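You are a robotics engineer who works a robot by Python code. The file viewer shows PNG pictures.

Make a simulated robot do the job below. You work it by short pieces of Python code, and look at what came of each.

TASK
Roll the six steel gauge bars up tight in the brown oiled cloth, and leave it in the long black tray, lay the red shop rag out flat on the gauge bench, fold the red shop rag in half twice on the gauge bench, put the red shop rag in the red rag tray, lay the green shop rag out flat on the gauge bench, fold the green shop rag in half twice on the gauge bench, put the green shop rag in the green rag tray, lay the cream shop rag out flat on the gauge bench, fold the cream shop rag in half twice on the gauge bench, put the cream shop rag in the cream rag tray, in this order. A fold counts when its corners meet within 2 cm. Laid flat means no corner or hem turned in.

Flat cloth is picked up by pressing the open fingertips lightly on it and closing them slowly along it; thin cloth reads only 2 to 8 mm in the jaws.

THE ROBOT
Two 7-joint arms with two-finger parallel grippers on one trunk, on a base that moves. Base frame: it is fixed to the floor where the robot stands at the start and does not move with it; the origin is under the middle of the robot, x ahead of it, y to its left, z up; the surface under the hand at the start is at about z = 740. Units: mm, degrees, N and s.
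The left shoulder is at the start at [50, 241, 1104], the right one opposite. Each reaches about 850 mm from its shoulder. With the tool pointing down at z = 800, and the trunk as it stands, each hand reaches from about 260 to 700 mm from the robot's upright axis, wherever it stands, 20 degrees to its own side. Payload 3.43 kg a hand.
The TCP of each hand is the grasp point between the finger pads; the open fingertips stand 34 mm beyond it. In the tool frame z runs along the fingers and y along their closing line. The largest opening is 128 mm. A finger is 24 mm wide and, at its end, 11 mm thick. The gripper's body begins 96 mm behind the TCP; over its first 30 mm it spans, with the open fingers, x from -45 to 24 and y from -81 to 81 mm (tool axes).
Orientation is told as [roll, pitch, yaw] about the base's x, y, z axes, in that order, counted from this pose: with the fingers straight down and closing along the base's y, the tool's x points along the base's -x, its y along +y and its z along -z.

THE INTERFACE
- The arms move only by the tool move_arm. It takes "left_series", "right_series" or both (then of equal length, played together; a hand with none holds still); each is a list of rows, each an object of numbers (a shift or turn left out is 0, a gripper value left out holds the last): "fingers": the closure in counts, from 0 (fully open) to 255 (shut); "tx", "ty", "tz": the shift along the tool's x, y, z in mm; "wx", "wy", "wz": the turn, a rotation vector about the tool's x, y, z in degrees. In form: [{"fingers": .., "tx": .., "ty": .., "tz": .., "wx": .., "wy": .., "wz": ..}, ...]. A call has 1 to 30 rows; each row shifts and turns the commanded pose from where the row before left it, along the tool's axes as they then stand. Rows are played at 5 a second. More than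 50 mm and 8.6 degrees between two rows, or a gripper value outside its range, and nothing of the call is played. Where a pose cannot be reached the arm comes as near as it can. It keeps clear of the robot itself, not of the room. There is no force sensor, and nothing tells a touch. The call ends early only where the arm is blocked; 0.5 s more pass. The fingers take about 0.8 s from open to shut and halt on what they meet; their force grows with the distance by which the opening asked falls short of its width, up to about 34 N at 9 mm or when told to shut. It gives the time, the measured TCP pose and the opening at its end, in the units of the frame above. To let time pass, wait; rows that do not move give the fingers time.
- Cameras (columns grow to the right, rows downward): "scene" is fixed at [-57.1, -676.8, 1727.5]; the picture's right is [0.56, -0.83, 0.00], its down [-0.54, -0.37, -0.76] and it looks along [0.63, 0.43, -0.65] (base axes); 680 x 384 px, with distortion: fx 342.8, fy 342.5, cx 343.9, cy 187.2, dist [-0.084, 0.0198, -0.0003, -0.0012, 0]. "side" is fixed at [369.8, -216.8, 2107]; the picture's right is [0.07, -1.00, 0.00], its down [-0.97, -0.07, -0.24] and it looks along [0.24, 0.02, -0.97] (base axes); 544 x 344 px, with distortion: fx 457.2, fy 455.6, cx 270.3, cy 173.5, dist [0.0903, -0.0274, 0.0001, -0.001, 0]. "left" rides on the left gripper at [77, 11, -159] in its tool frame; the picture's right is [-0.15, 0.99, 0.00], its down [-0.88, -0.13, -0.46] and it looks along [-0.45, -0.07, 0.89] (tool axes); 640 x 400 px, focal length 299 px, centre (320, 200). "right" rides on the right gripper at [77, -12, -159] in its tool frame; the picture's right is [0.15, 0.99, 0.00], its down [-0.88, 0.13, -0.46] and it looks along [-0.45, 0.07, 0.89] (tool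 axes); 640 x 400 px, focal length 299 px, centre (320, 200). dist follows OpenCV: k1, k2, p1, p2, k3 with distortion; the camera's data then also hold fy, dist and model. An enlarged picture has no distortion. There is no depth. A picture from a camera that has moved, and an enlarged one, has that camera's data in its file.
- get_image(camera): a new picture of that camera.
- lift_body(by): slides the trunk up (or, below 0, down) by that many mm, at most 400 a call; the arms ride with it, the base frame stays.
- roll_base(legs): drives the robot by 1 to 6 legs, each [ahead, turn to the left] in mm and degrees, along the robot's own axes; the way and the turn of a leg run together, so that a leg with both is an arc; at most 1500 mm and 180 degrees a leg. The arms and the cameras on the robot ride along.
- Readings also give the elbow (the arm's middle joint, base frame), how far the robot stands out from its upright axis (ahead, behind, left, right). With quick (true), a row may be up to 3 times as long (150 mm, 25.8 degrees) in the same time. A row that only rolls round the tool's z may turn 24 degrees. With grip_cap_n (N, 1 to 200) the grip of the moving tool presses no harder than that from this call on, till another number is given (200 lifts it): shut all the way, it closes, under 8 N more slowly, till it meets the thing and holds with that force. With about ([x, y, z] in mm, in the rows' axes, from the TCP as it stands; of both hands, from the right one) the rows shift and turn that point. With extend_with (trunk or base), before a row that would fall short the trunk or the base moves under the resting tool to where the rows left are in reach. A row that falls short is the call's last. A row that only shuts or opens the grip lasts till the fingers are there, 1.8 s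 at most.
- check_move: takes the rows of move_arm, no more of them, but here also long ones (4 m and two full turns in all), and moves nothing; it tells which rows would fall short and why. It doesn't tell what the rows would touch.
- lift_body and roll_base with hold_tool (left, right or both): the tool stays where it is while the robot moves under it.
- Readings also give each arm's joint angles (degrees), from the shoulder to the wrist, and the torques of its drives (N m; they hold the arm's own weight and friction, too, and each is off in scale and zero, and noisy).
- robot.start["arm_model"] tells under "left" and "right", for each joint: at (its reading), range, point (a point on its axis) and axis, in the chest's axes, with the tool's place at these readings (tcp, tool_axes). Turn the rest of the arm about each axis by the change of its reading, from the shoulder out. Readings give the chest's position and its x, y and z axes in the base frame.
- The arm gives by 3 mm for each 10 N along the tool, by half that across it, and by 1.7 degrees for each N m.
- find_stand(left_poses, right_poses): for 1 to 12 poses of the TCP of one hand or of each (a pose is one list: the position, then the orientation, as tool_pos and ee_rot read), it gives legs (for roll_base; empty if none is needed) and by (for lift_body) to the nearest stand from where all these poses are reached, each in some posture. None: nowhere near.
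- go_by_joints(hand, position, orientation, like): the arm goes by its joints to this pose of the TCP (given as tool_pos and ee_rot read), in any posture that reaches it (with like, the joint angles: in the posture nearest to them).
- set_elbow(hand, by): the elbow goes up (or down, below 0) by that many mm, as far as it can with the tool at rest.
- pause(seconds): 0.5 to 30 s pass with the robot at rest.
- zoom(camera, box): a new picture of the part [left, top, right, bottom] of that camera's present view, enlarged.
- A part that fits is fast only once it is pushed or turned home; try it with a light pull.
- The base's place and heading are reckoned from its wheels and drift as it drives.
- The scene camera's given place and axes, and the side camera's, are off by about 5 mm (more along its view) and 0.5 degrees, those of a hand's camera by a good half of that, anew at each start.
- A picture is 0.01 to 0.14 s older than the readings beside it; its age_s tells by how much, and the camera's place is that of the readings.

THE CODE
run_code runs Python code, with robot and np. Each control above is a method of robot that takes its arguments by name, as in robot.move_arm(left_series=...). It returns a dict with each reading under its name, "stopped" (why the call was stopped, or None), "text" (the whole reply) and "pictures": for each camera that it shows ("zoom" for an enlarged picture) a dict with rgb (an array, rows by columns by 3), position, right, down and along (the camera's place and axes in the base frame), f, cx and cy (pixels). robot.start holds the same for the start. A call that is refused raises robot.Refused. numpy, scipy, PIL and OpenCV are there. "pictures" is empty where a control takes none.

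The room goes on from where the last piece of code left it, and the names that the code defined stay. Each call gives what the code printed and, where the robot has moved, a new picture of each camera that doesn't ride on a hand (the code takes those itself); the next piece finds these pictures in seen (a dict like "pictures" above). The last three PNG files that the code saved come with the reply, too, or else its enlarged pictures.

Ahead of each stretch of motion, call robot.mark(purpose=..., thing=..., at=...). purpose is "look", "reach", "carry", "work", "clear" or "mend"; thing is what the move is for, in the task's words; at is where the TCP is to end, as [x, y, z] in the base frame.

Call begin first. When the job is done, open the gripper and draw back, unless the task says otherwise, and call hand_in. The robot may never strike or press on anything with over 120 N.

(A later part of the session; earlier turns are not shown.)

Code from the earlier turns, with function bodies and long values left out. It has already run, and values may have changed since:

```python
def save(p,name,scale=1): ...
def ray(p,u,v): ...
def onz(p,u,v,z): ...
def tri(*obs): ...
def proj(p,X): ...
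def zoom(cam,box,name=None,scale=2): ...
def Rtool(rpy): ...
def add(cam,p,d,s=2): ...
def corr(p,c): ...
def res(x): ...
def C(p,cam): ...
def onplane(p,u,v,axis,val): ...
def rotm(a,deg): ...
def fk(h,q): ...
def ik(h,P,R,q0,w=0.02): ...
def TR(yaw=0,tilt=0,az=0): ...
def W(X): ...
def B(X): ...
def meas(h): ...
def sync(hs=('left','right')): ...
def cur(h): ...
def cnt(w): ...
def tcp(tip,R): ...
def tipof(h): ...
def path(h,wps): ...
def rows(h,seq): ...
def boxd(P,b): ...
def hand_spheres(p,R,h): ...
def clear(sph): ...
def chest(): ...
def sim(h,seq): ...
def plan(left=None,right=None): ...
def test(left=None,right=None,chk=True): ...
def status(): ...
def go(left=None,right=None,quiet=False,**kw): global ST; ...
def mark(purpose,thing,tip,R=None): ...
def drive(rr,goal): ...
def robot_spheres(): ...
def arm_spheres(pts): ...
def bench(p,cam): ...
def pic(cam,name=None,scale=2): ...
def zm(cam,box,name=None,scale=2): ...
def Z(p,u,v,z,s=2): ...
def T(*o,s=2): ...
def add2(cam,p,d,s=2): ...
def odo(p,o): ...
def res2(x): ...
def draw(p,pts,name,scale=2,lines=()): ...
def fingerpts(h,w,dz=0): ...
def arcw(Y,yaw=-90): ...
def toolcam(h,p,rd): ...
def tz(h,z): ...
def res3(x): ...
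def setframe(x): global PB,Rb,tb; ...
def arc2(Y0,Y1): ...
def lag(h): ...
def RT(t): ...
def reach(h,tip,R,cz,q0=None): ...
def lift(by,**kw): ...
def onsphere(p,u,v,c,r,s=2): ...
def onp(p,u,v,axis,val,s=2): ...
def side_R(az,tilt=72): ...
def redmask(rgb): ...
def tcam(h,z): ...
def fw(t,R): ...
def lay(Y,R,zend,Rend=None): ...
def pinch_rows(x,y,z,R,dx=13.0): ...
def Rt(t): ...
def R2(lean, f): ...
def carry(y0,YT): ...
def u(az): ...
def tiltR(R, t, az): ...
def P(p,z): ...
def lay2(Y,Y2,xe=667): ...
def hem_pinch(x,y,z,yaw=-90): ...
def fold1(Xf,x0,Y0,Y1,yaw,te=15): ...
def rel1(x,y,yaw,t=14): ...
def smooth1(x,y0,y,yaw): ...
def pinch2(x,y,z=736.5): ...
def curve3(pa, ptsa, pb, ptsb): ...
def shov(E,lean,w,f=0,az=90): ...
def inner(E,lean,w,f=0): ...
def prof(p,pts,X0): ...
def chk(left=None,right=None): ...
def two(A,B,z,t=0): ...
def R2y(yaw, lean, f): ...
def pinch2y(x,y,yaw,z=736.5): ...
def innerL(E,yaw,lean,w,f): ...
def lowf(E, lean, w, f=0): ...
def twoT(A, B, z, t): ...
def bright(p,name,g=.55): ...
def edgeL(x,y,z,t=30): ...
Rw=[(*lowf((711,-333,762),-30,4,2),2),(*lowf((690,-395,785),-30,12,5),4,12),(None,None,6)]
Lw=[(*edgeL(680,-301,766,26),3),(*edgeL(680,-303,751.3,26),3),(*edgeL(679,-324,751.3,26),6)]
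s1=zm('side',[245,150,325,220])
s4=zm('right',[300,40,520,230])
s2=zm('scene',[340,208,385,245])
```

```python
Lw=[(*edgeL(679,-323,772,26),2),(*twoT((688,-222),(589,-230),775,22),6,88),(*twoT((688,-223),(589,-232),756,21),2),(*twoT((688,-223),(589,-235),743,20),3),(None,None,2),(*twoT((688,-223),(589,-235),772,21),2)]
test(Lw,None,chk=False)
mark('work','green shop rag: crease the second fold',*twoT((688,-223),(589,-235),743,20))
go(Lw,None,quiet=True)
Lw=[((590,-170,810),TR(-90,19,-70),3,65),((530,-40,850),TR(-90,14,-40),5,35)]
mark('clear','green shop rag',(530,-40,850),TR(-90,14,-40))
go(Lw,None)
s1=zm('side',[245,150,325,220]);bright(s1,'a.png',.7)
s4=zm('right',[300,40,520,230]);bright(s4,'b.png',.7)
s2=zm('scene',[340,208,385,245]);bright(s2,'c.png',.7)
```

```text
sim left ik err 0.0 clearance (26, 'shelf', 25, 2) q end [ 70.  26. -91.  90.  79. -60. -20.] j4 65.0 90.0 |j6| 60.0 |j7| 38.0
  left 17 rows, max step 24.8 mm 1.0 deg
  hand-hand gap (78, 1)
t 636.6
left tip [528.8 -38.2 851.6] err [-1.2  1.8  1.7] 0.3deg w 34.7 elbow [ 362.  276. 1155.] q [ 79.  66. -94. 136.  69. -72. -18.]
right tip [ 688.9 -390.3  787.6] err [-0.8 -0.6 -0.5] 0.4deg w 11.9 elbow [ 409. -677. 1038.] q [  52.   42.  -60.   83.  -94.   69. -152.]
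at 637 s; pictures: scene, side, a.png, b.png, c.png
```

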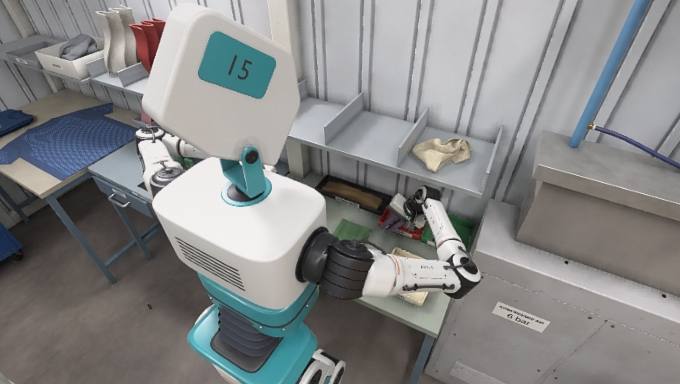

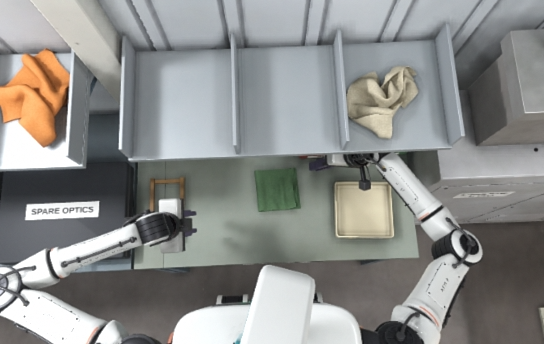

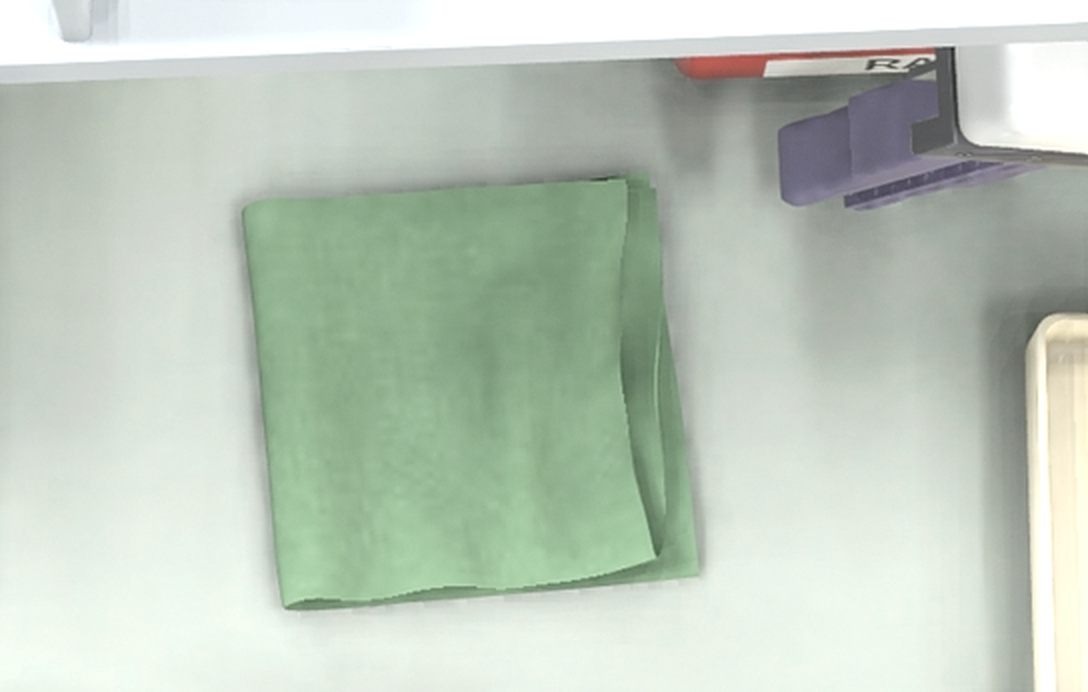

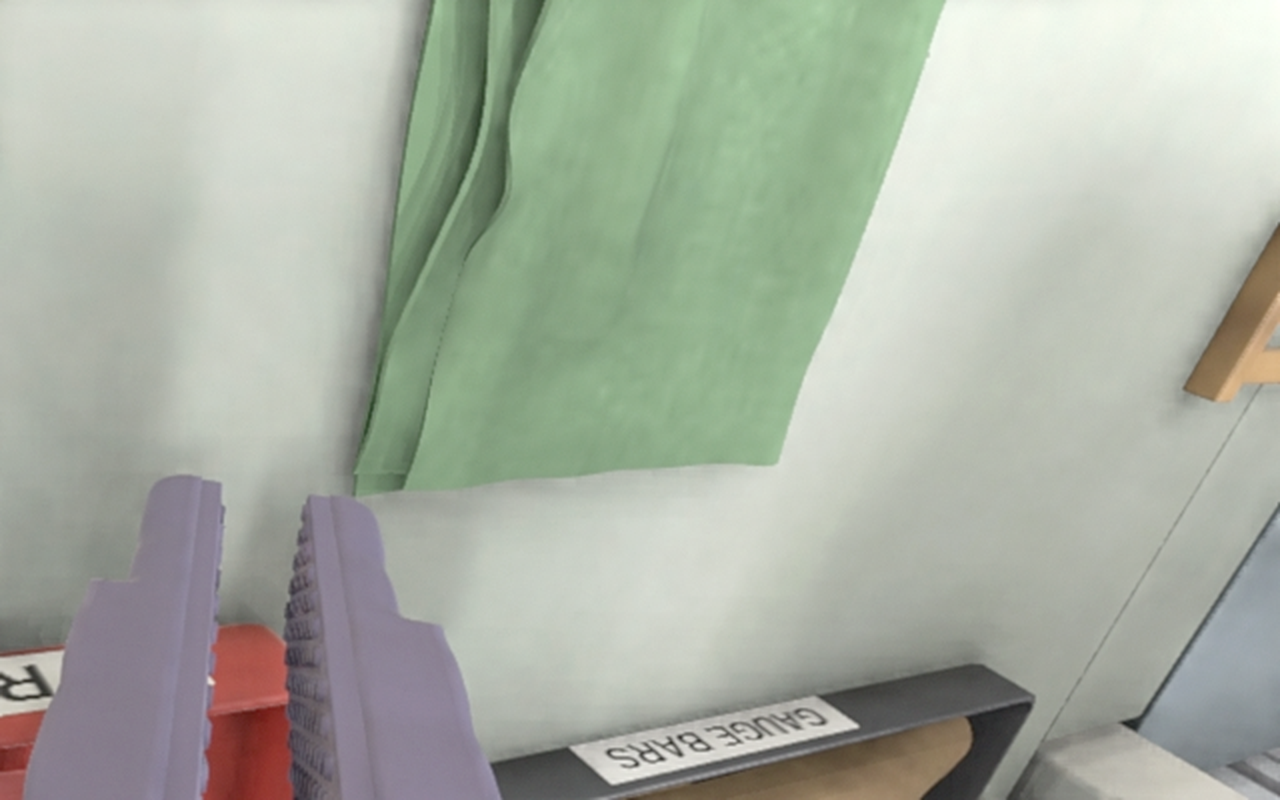

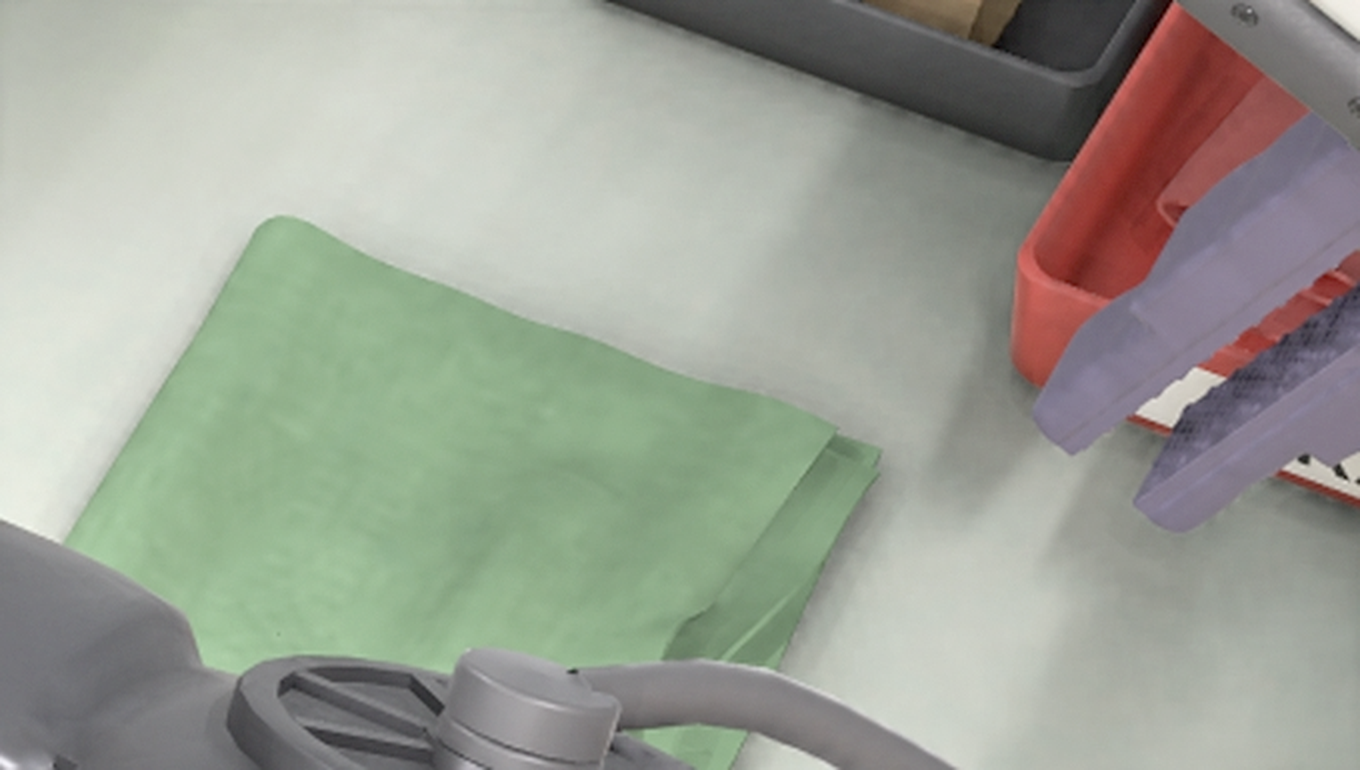

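```python
print('c4',T((s1,627,180),(s2,838,429)),'c3',T((s1,656,188),(s2,878,474)),'c2',T((s1,650,175),(s2,879,449)),Z(s1,657,556,750),Z(s1,699,575,742))
print('spine',Z(s1,243,210,746),Z(s1,262,405,746),Z(s1,284,603,746))
def lowy(E,yaw,lean,w,f=0):
    R=R2y(yaw,lean,f);c=R[:,1]*np.sign(R[1,1]);return (np.array(E,float)+c*w/2,R)
Rw=[(*lowy((650,-290,785),2,-12,30,6),6,30),(*lowy((633,-238,765),4,2,30,1),6),(*lowy((633,-238,741),4,4,30,0),4),(None,None,1,26),(*lowy((633,-238,741.5),4,3,10,0),4,[21,16,11,6]),(*lowy((633,-238,744),4,2,5,0),2,[0,0]),(None,None,2)]
test(None,Rw)
```

```text
c4 (array([ 699.2, -332.7,  750.7]), array([0.1, 0.1])) c3 (array([ 697.7, -342. ,  744.6]), array([0.2, 0.2])) c2 (array([ 701.5, -340.3,  746.8]), array([0.1, 0.1])) [ 579.3 -336.2  750. ] [ 574.3 -349.4  742. ]
spine [ 695.3 -211.6  746. ] [ 632.3 -215.8  746. ] [ 569.7 -220.8  746. ]
 sim right ik err 0.0 clearance (13, 'shelf', 29, 6) q end [  62.    5.  -81.   73. -120.   89. -119.] j4 68.0 92.0 |j6| 91.0 |j7| 147.0
  right 25 rows, max step 26.0 mm 3.0 deg
  hand-hand gap (126, 15)
   every row is in reach
at 637 s; pictures: scene, side
```

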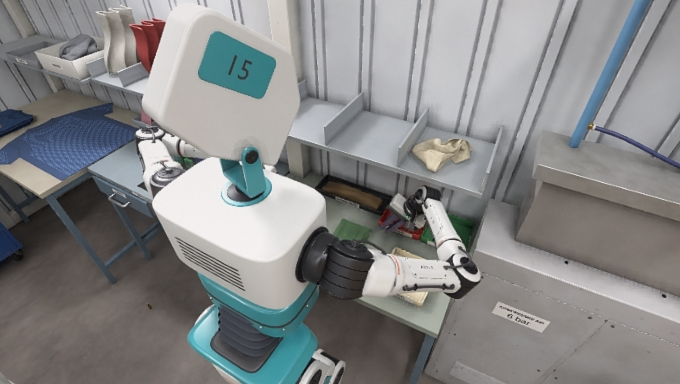

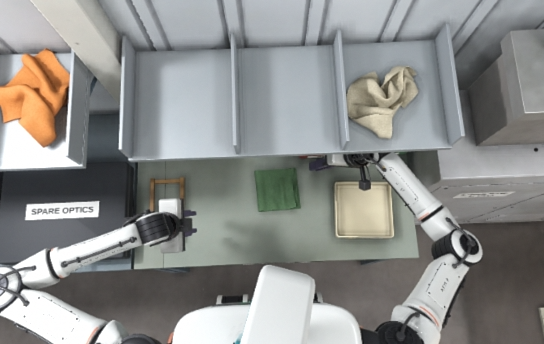

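```python
Rw[0]=(*lowy((650,-290,778),2,-14,30,7),6,30)
mark('reach','green shop rag',*lowy((633,-238,744),4,2,5,0))
go(None,Rw)
s4=zm('right',[200,60,460,230]);bright(s4,'a.png',.7)
s2=zm('scene',[330,208,385,250]);bright(s2,'b.png',.7)
s5=pic('left');bright(s5,'c.png',.9)
```

```text
t 642.1
left tip [529.  -38.3 851.7] err [-0.9  1.5  1.8] 0.3deg w 34.7 elbow [ 362.  275. 1152.] q [ 79.  66. -94. 136.  70. -72. -18.]
right tip [ 632.7 -233.6  747.1] err [-0.2  1.8  3.2] 0.2deg w 7.1 elbow [ 492. -489. 1041.] q [  62.    5.  -81.   72. -119.   89. -118.]
at 642 s; pictures: scene, side, a.png, b.png, c.png
```

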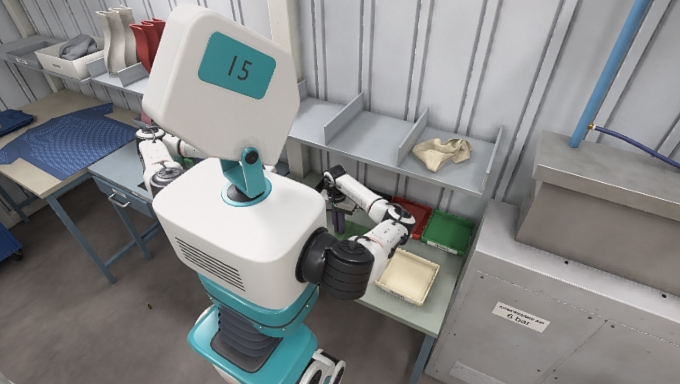

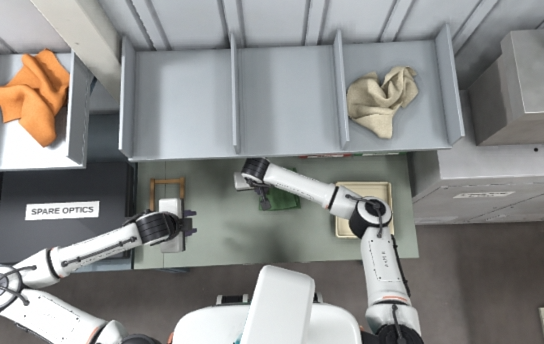

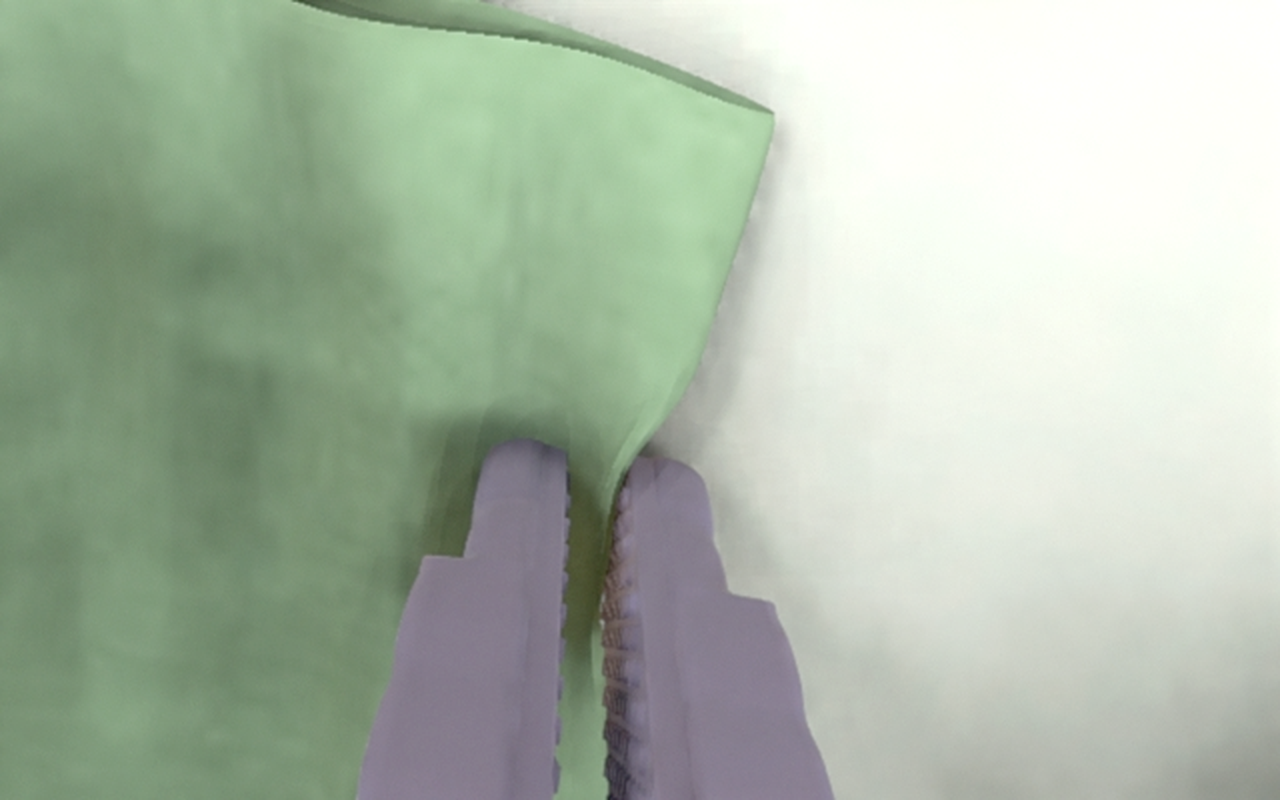

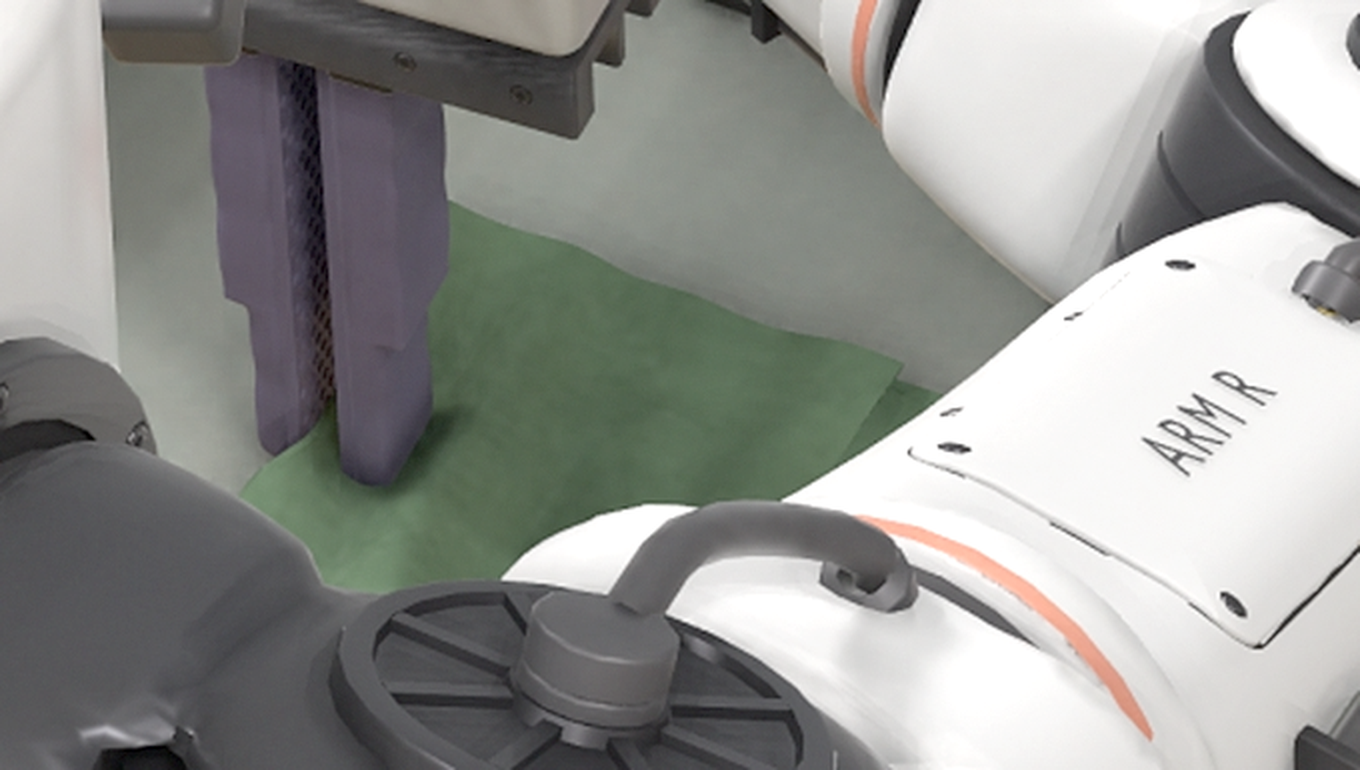

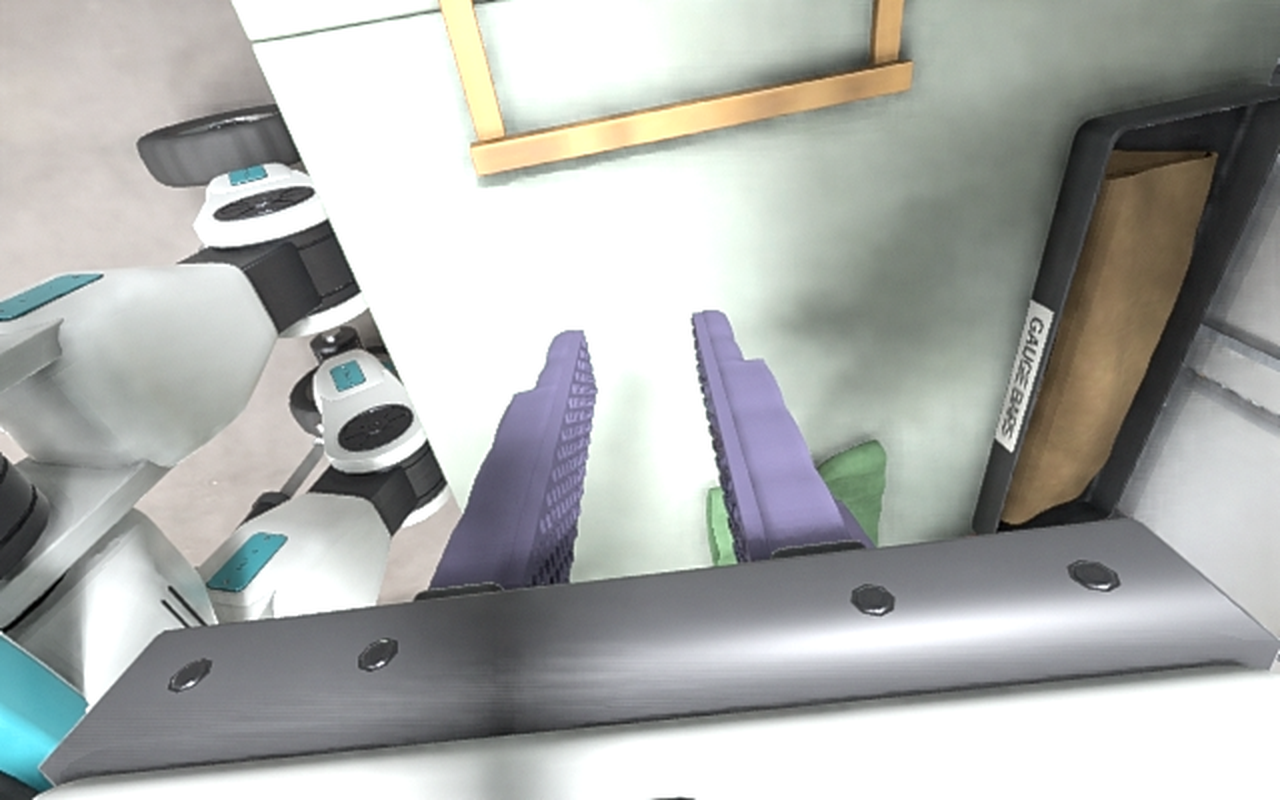

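```python
Rw=[((634,-246,785),R2y(4,7,9),4)]
mark('carry','green shop rag',(864,-603,750),Rt(24))
go(None,Rw)
s4=zm('right',[140,20,460,230]);bright(s4,'a.png',.7)
s2=zm('scene',[330,203,385,250]);bright(s2,'b.png',.7)
s5=zm('left',[330,190,470,290]);bright(s5,'c.png',.9)
```

```text
t 643.3
left tip [529.2 -38.5 851.7] err [-0.8  1.4  1.8] 0.3deg w 34.7 elbow [ 362.  275. 1152.] q [ 79.  66. -94. 136.  70. -72. -18.]
right tip [ 634.  -244.   785.2] err [0.1 2.2 0.2] 0.5deg w 2.8 elbow [ 498. -500. 1056.] q [  66.    7.  -84.   85. -125.   94. -108.]
at 643 s; pictures: scene, side, a.png, b.png, c.png
```

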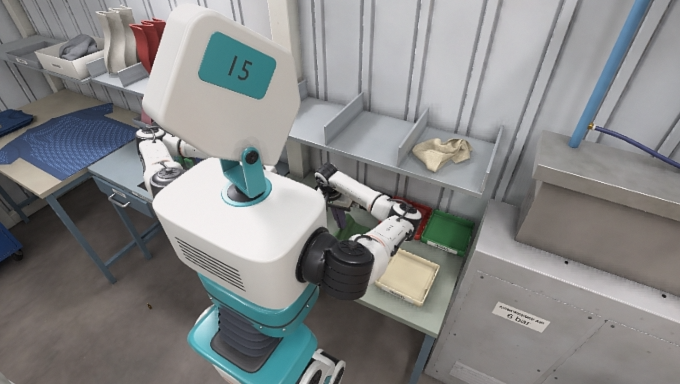

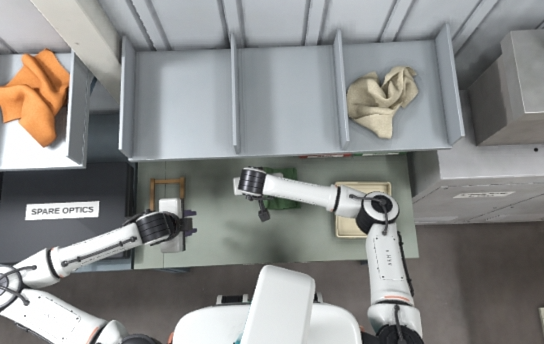

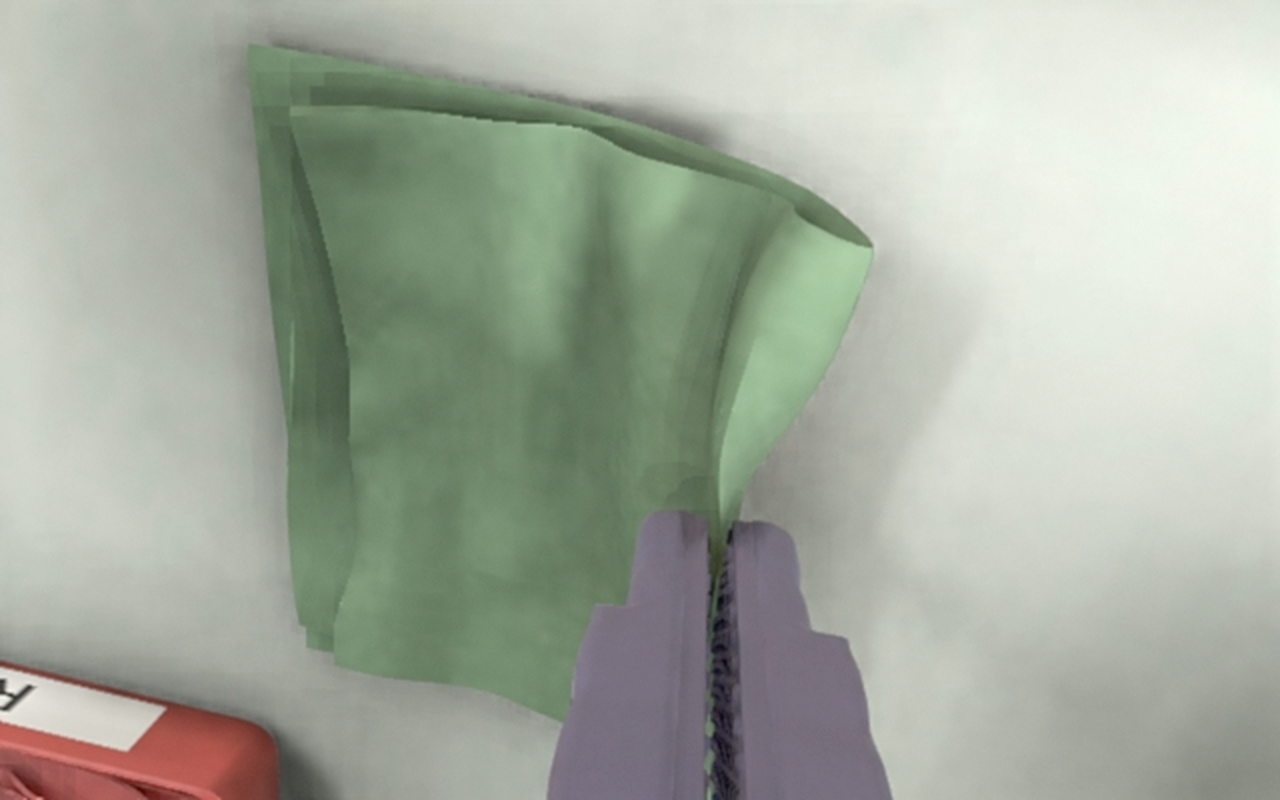

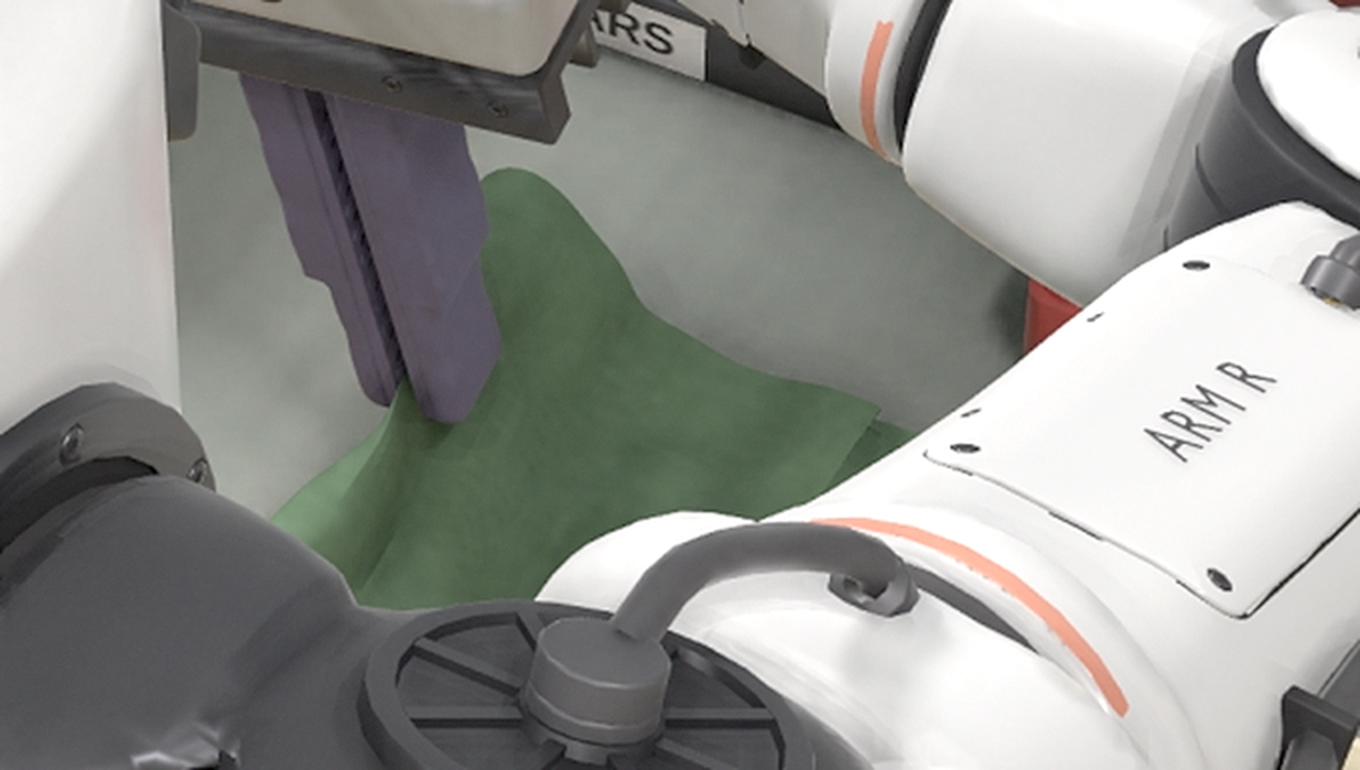

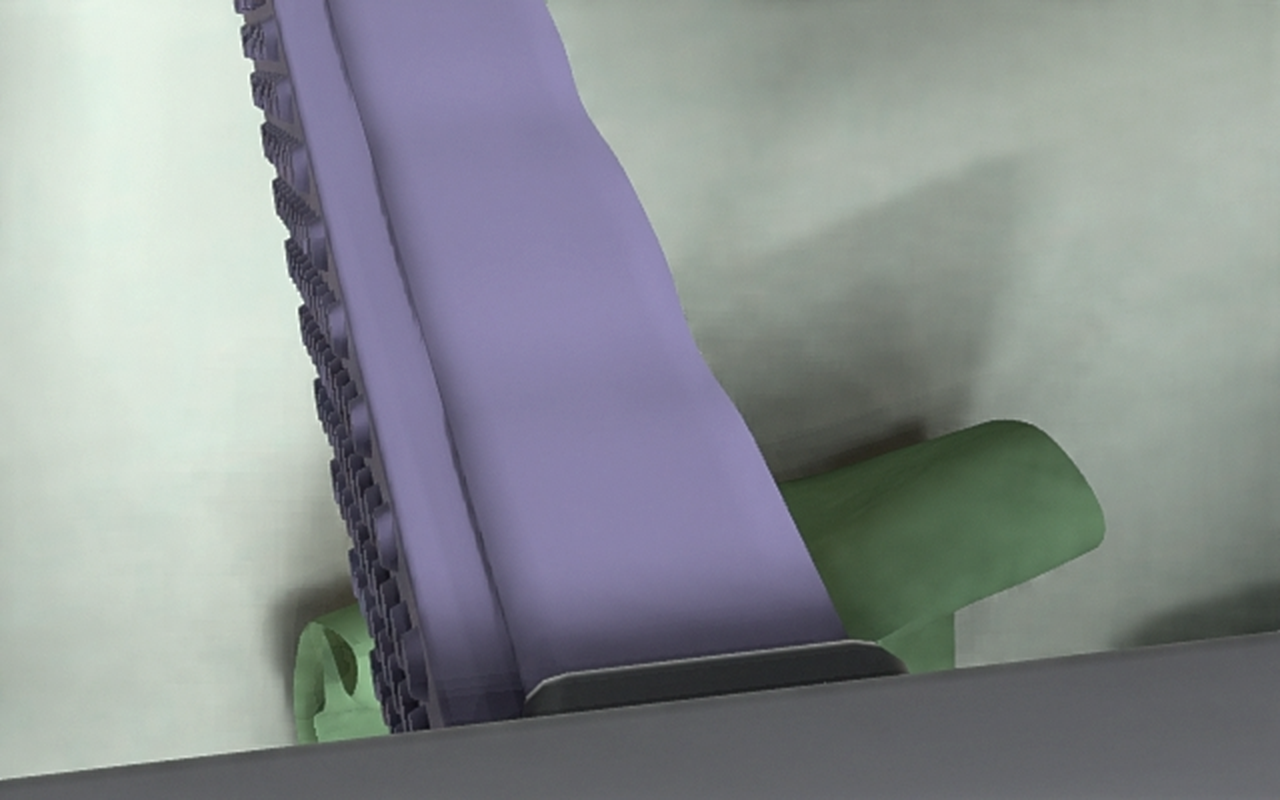

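```python
YT=-603
Rw=[((630,-285,842),fw(21,TR(-12,0,0)),3),((632,-345,900),fw(34,TR(-35,0,0)),4),((660,-470,918),fw(46,TR(-72,0,0)),5),((690,YT+12,912),fw(48,TR(-89,0,0)),4),((704,YT,880),Rt(46),2),((752,YT,860),Rt(45),3),((782,YT,828),Rt(40),2),((830,YT,790),Rt(33),3),((878,YT,767),Rt(30),4)]
test(None,Rw)
```

```text
sim right ik err 0.0 clearance (22, 'wall', 11, 29) q end [  60.   34.  -63.   50. -122.   52.  -76.] j4 50.0 137.0 |j6| 101.0 |j7| 100.0
  right 30 rows, max step 37.7 mm 7.8 deg
  hand-hand gap (136, 0)
   every row is in reach
at 643 s; pictures: scene, side
```

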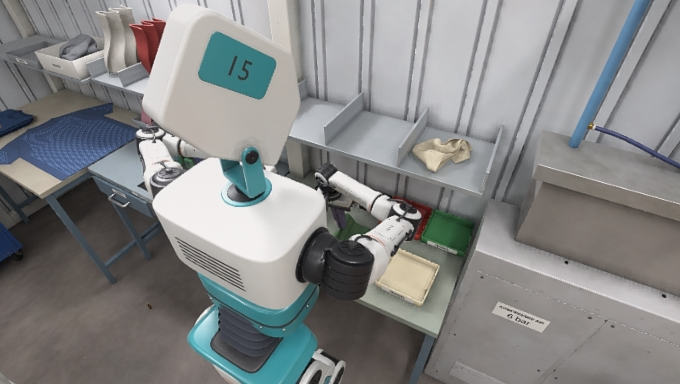

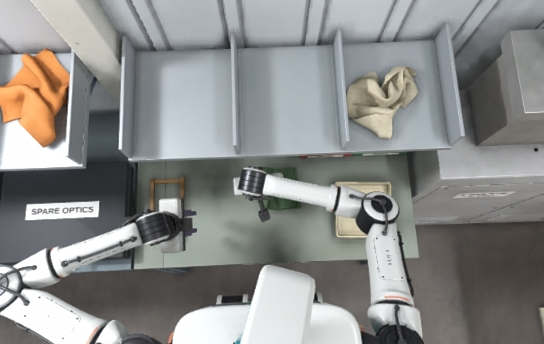

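```python
Rw[-1]=((866,YT,772),Rt(30),3)
mark('carry','green shop rag',(866,YT,750),Rt(26))
go(None,Rw)
s4=pic('right');bright(s4,'a.png',.8)
s2=zm('scene',[410,195,490,265]);bright(s2,'b.png',.7)
```

```text
t 649.6
left tip [529.2 -38.6 851.6] err [-0.8  1.3  1.7] 0.3deg w 34.7 elbow [ 362.  275. 1152.] q [ 79.  66. -94. 136.  70. -72. -18.]
right tip [ 867.  -604.   773.4] err [ 1.  -0.6  1.4] 0.7deg w 2.5 elbow [ 442. -657. 1058.] q [  60.   38.  -64.   56. -123.   53.  -72.]
at 650 s; pictures: scene, side, a.png, b.png
```

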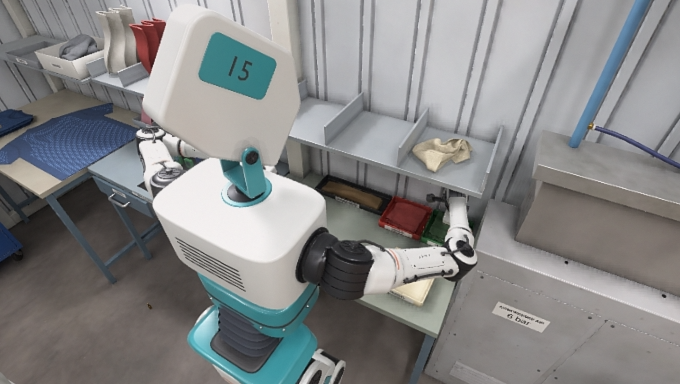

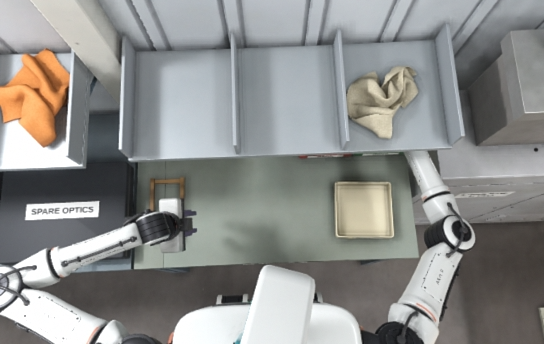

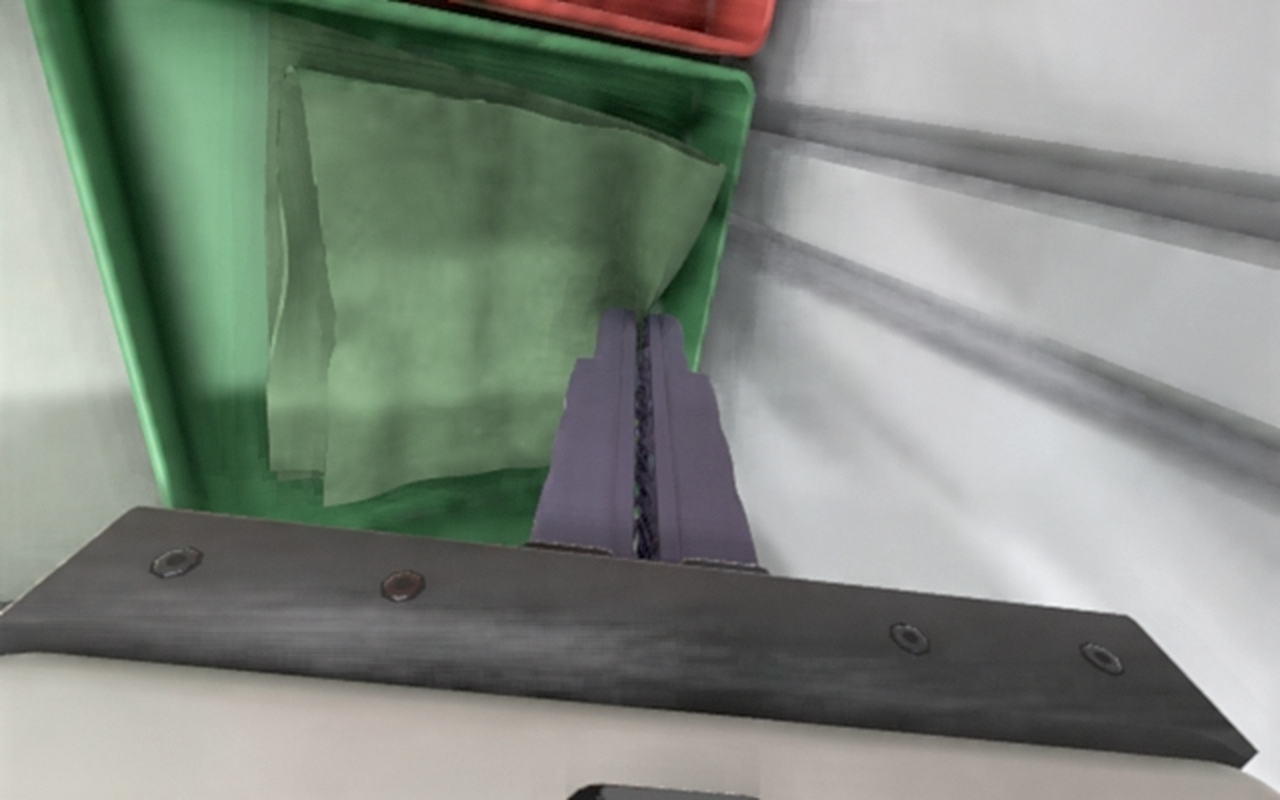

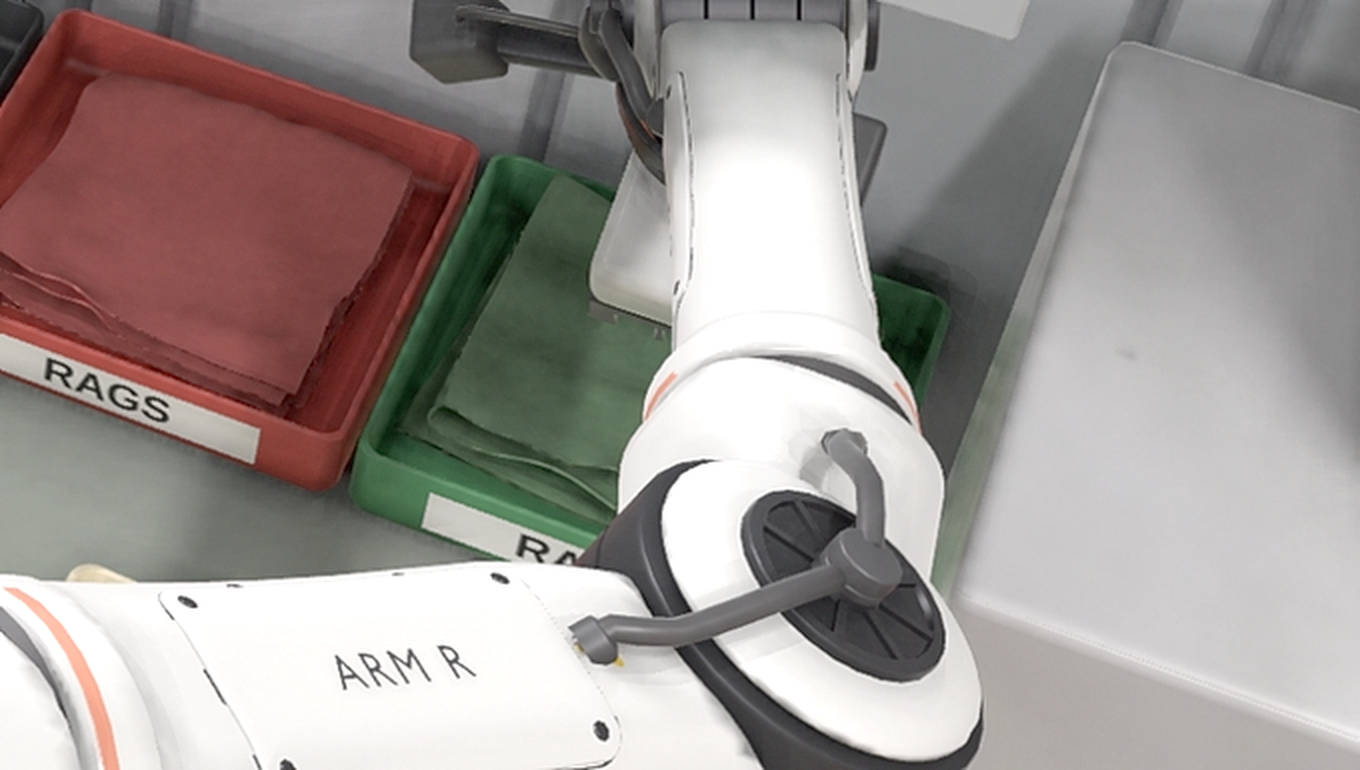

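```python
sz=zm('right',[120,205,200,265]);bright(sz,'a.png',.6)
sy=zm('right',[120,0,200,60]);bright(sy,'b.png',.6)
print('c3',Z(s4,270,471,748),'c2',Z(s4,278,478,746),'c4',Z(s4,325,505,756),'tip',T((s4,724,166),(s2,562,177)),'nearup',T((s4,291,67),(s2,432,413)),'nearlow',T((s4,271,15),(s2,398,432)))
print('rim near',Z(s4,35,10,768),Z(s4,165,500,768),'far corner',Z(s4,752,78,768))
```

```text
c3 [ 752.6 -648.8  748. ] c2 [ 754.3 -653.3  746. ] c4 [ 766.3 -659.8  756. ] tip (array([ 884.7, -545.6,  778.2]), array([2.5, 2.5])) nearup (array([ 770.2, -536. ,  761.4]), array([2.2, 2.2])) nearlow (array([ 767.8, -526.5,  749.1]), array([2.2, 2.2]))
rim near [ 729.9 -530.1  768. ] [ 729.4 -639.5  768. ] far corner [ 894.3 -519.   768. ]
at 650 s; pictures: a.png, b.png
```

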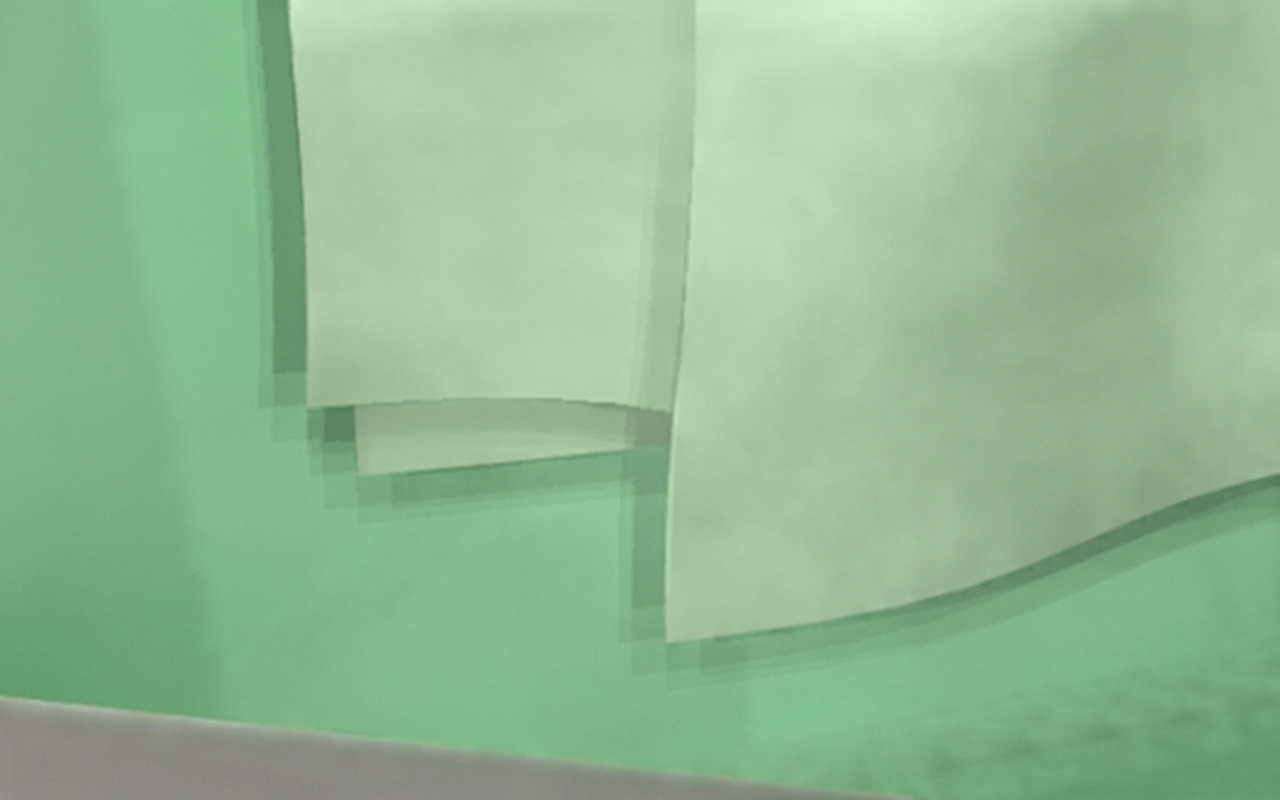

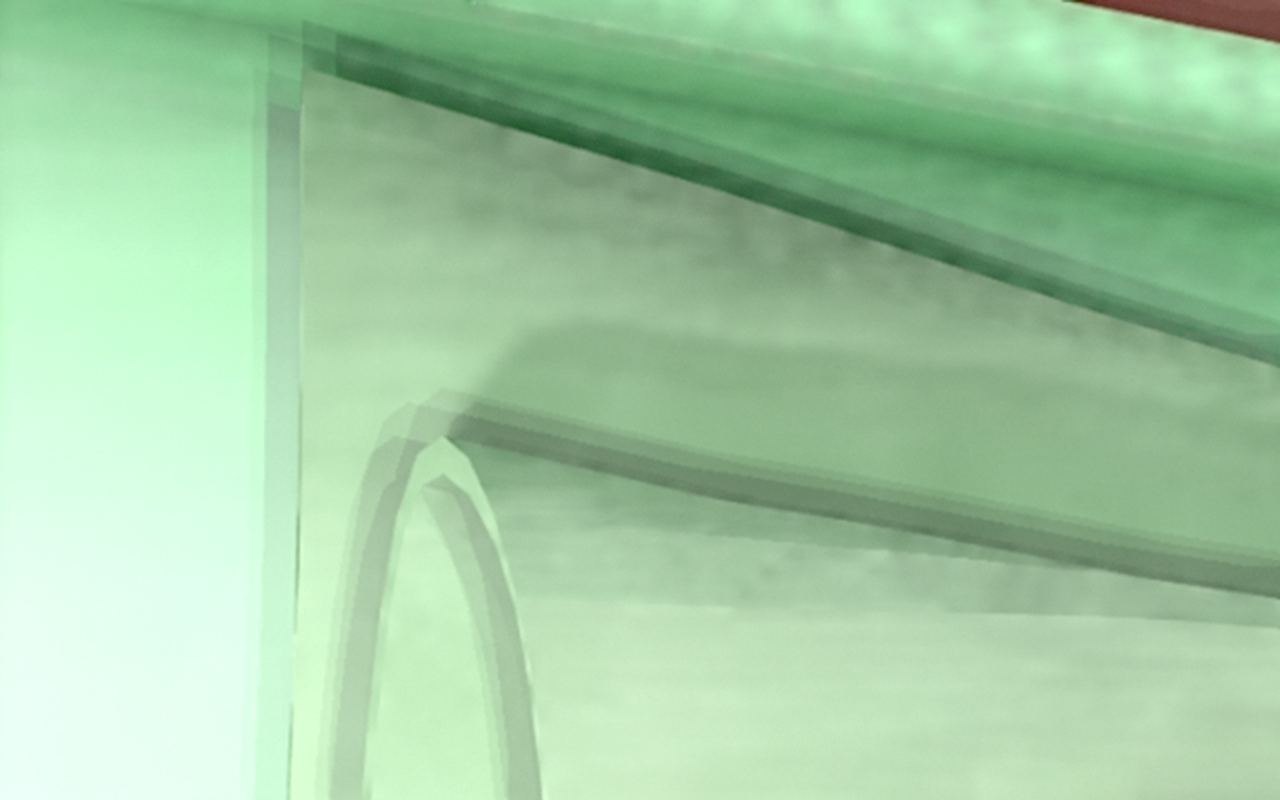

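```python
def nearf(E,t,w): # pose from the near pad's end edge, tool Rt(t)
    R=Rt(t);c=R[:,1]*np.sign(R[0,1]);return (np.array(E,float)+c*w/2,R)
Rw=[((860,-601,760),Rt(28),3),((857,-600,752),Rt(26),3)]
go(None,Rw,quiet=True)
mark('clear','green shop rag',(815,-598,815),Rt(34))
Rw=[(*nearf((856,-600,751.5),26,16),3,[8,13,16]),(None,None,1),(*nearf((854,-600,772),27,16),3),((815,-598,815),Rt(34),4,26)]
go(None,Rw)
s4=pic('right');bright(s4,'a.png',.8)
s2=zm('scene',[410,195,490,265]);bright(s2,'b.png',.7)
```

```text
t 653.6
left tip [529.1 -38.4 851.6] err [-0.8  1.5  1.7] 0.3deg w 34.7 elbow [ 362.  275. 1152.] q [ 79.  66. -94. 136.  70. -72. -18.]
right tip [ 815.5 -597.2  816.2] err [0.5 0.9 1.2] 0.2deg w 25.7 elbow [ 390. -717. 1070.] q [  55.   52.  -64.   83. -128.   56.  -57.]
at 654 s; pictures: scene, side, a.png, b.png
```

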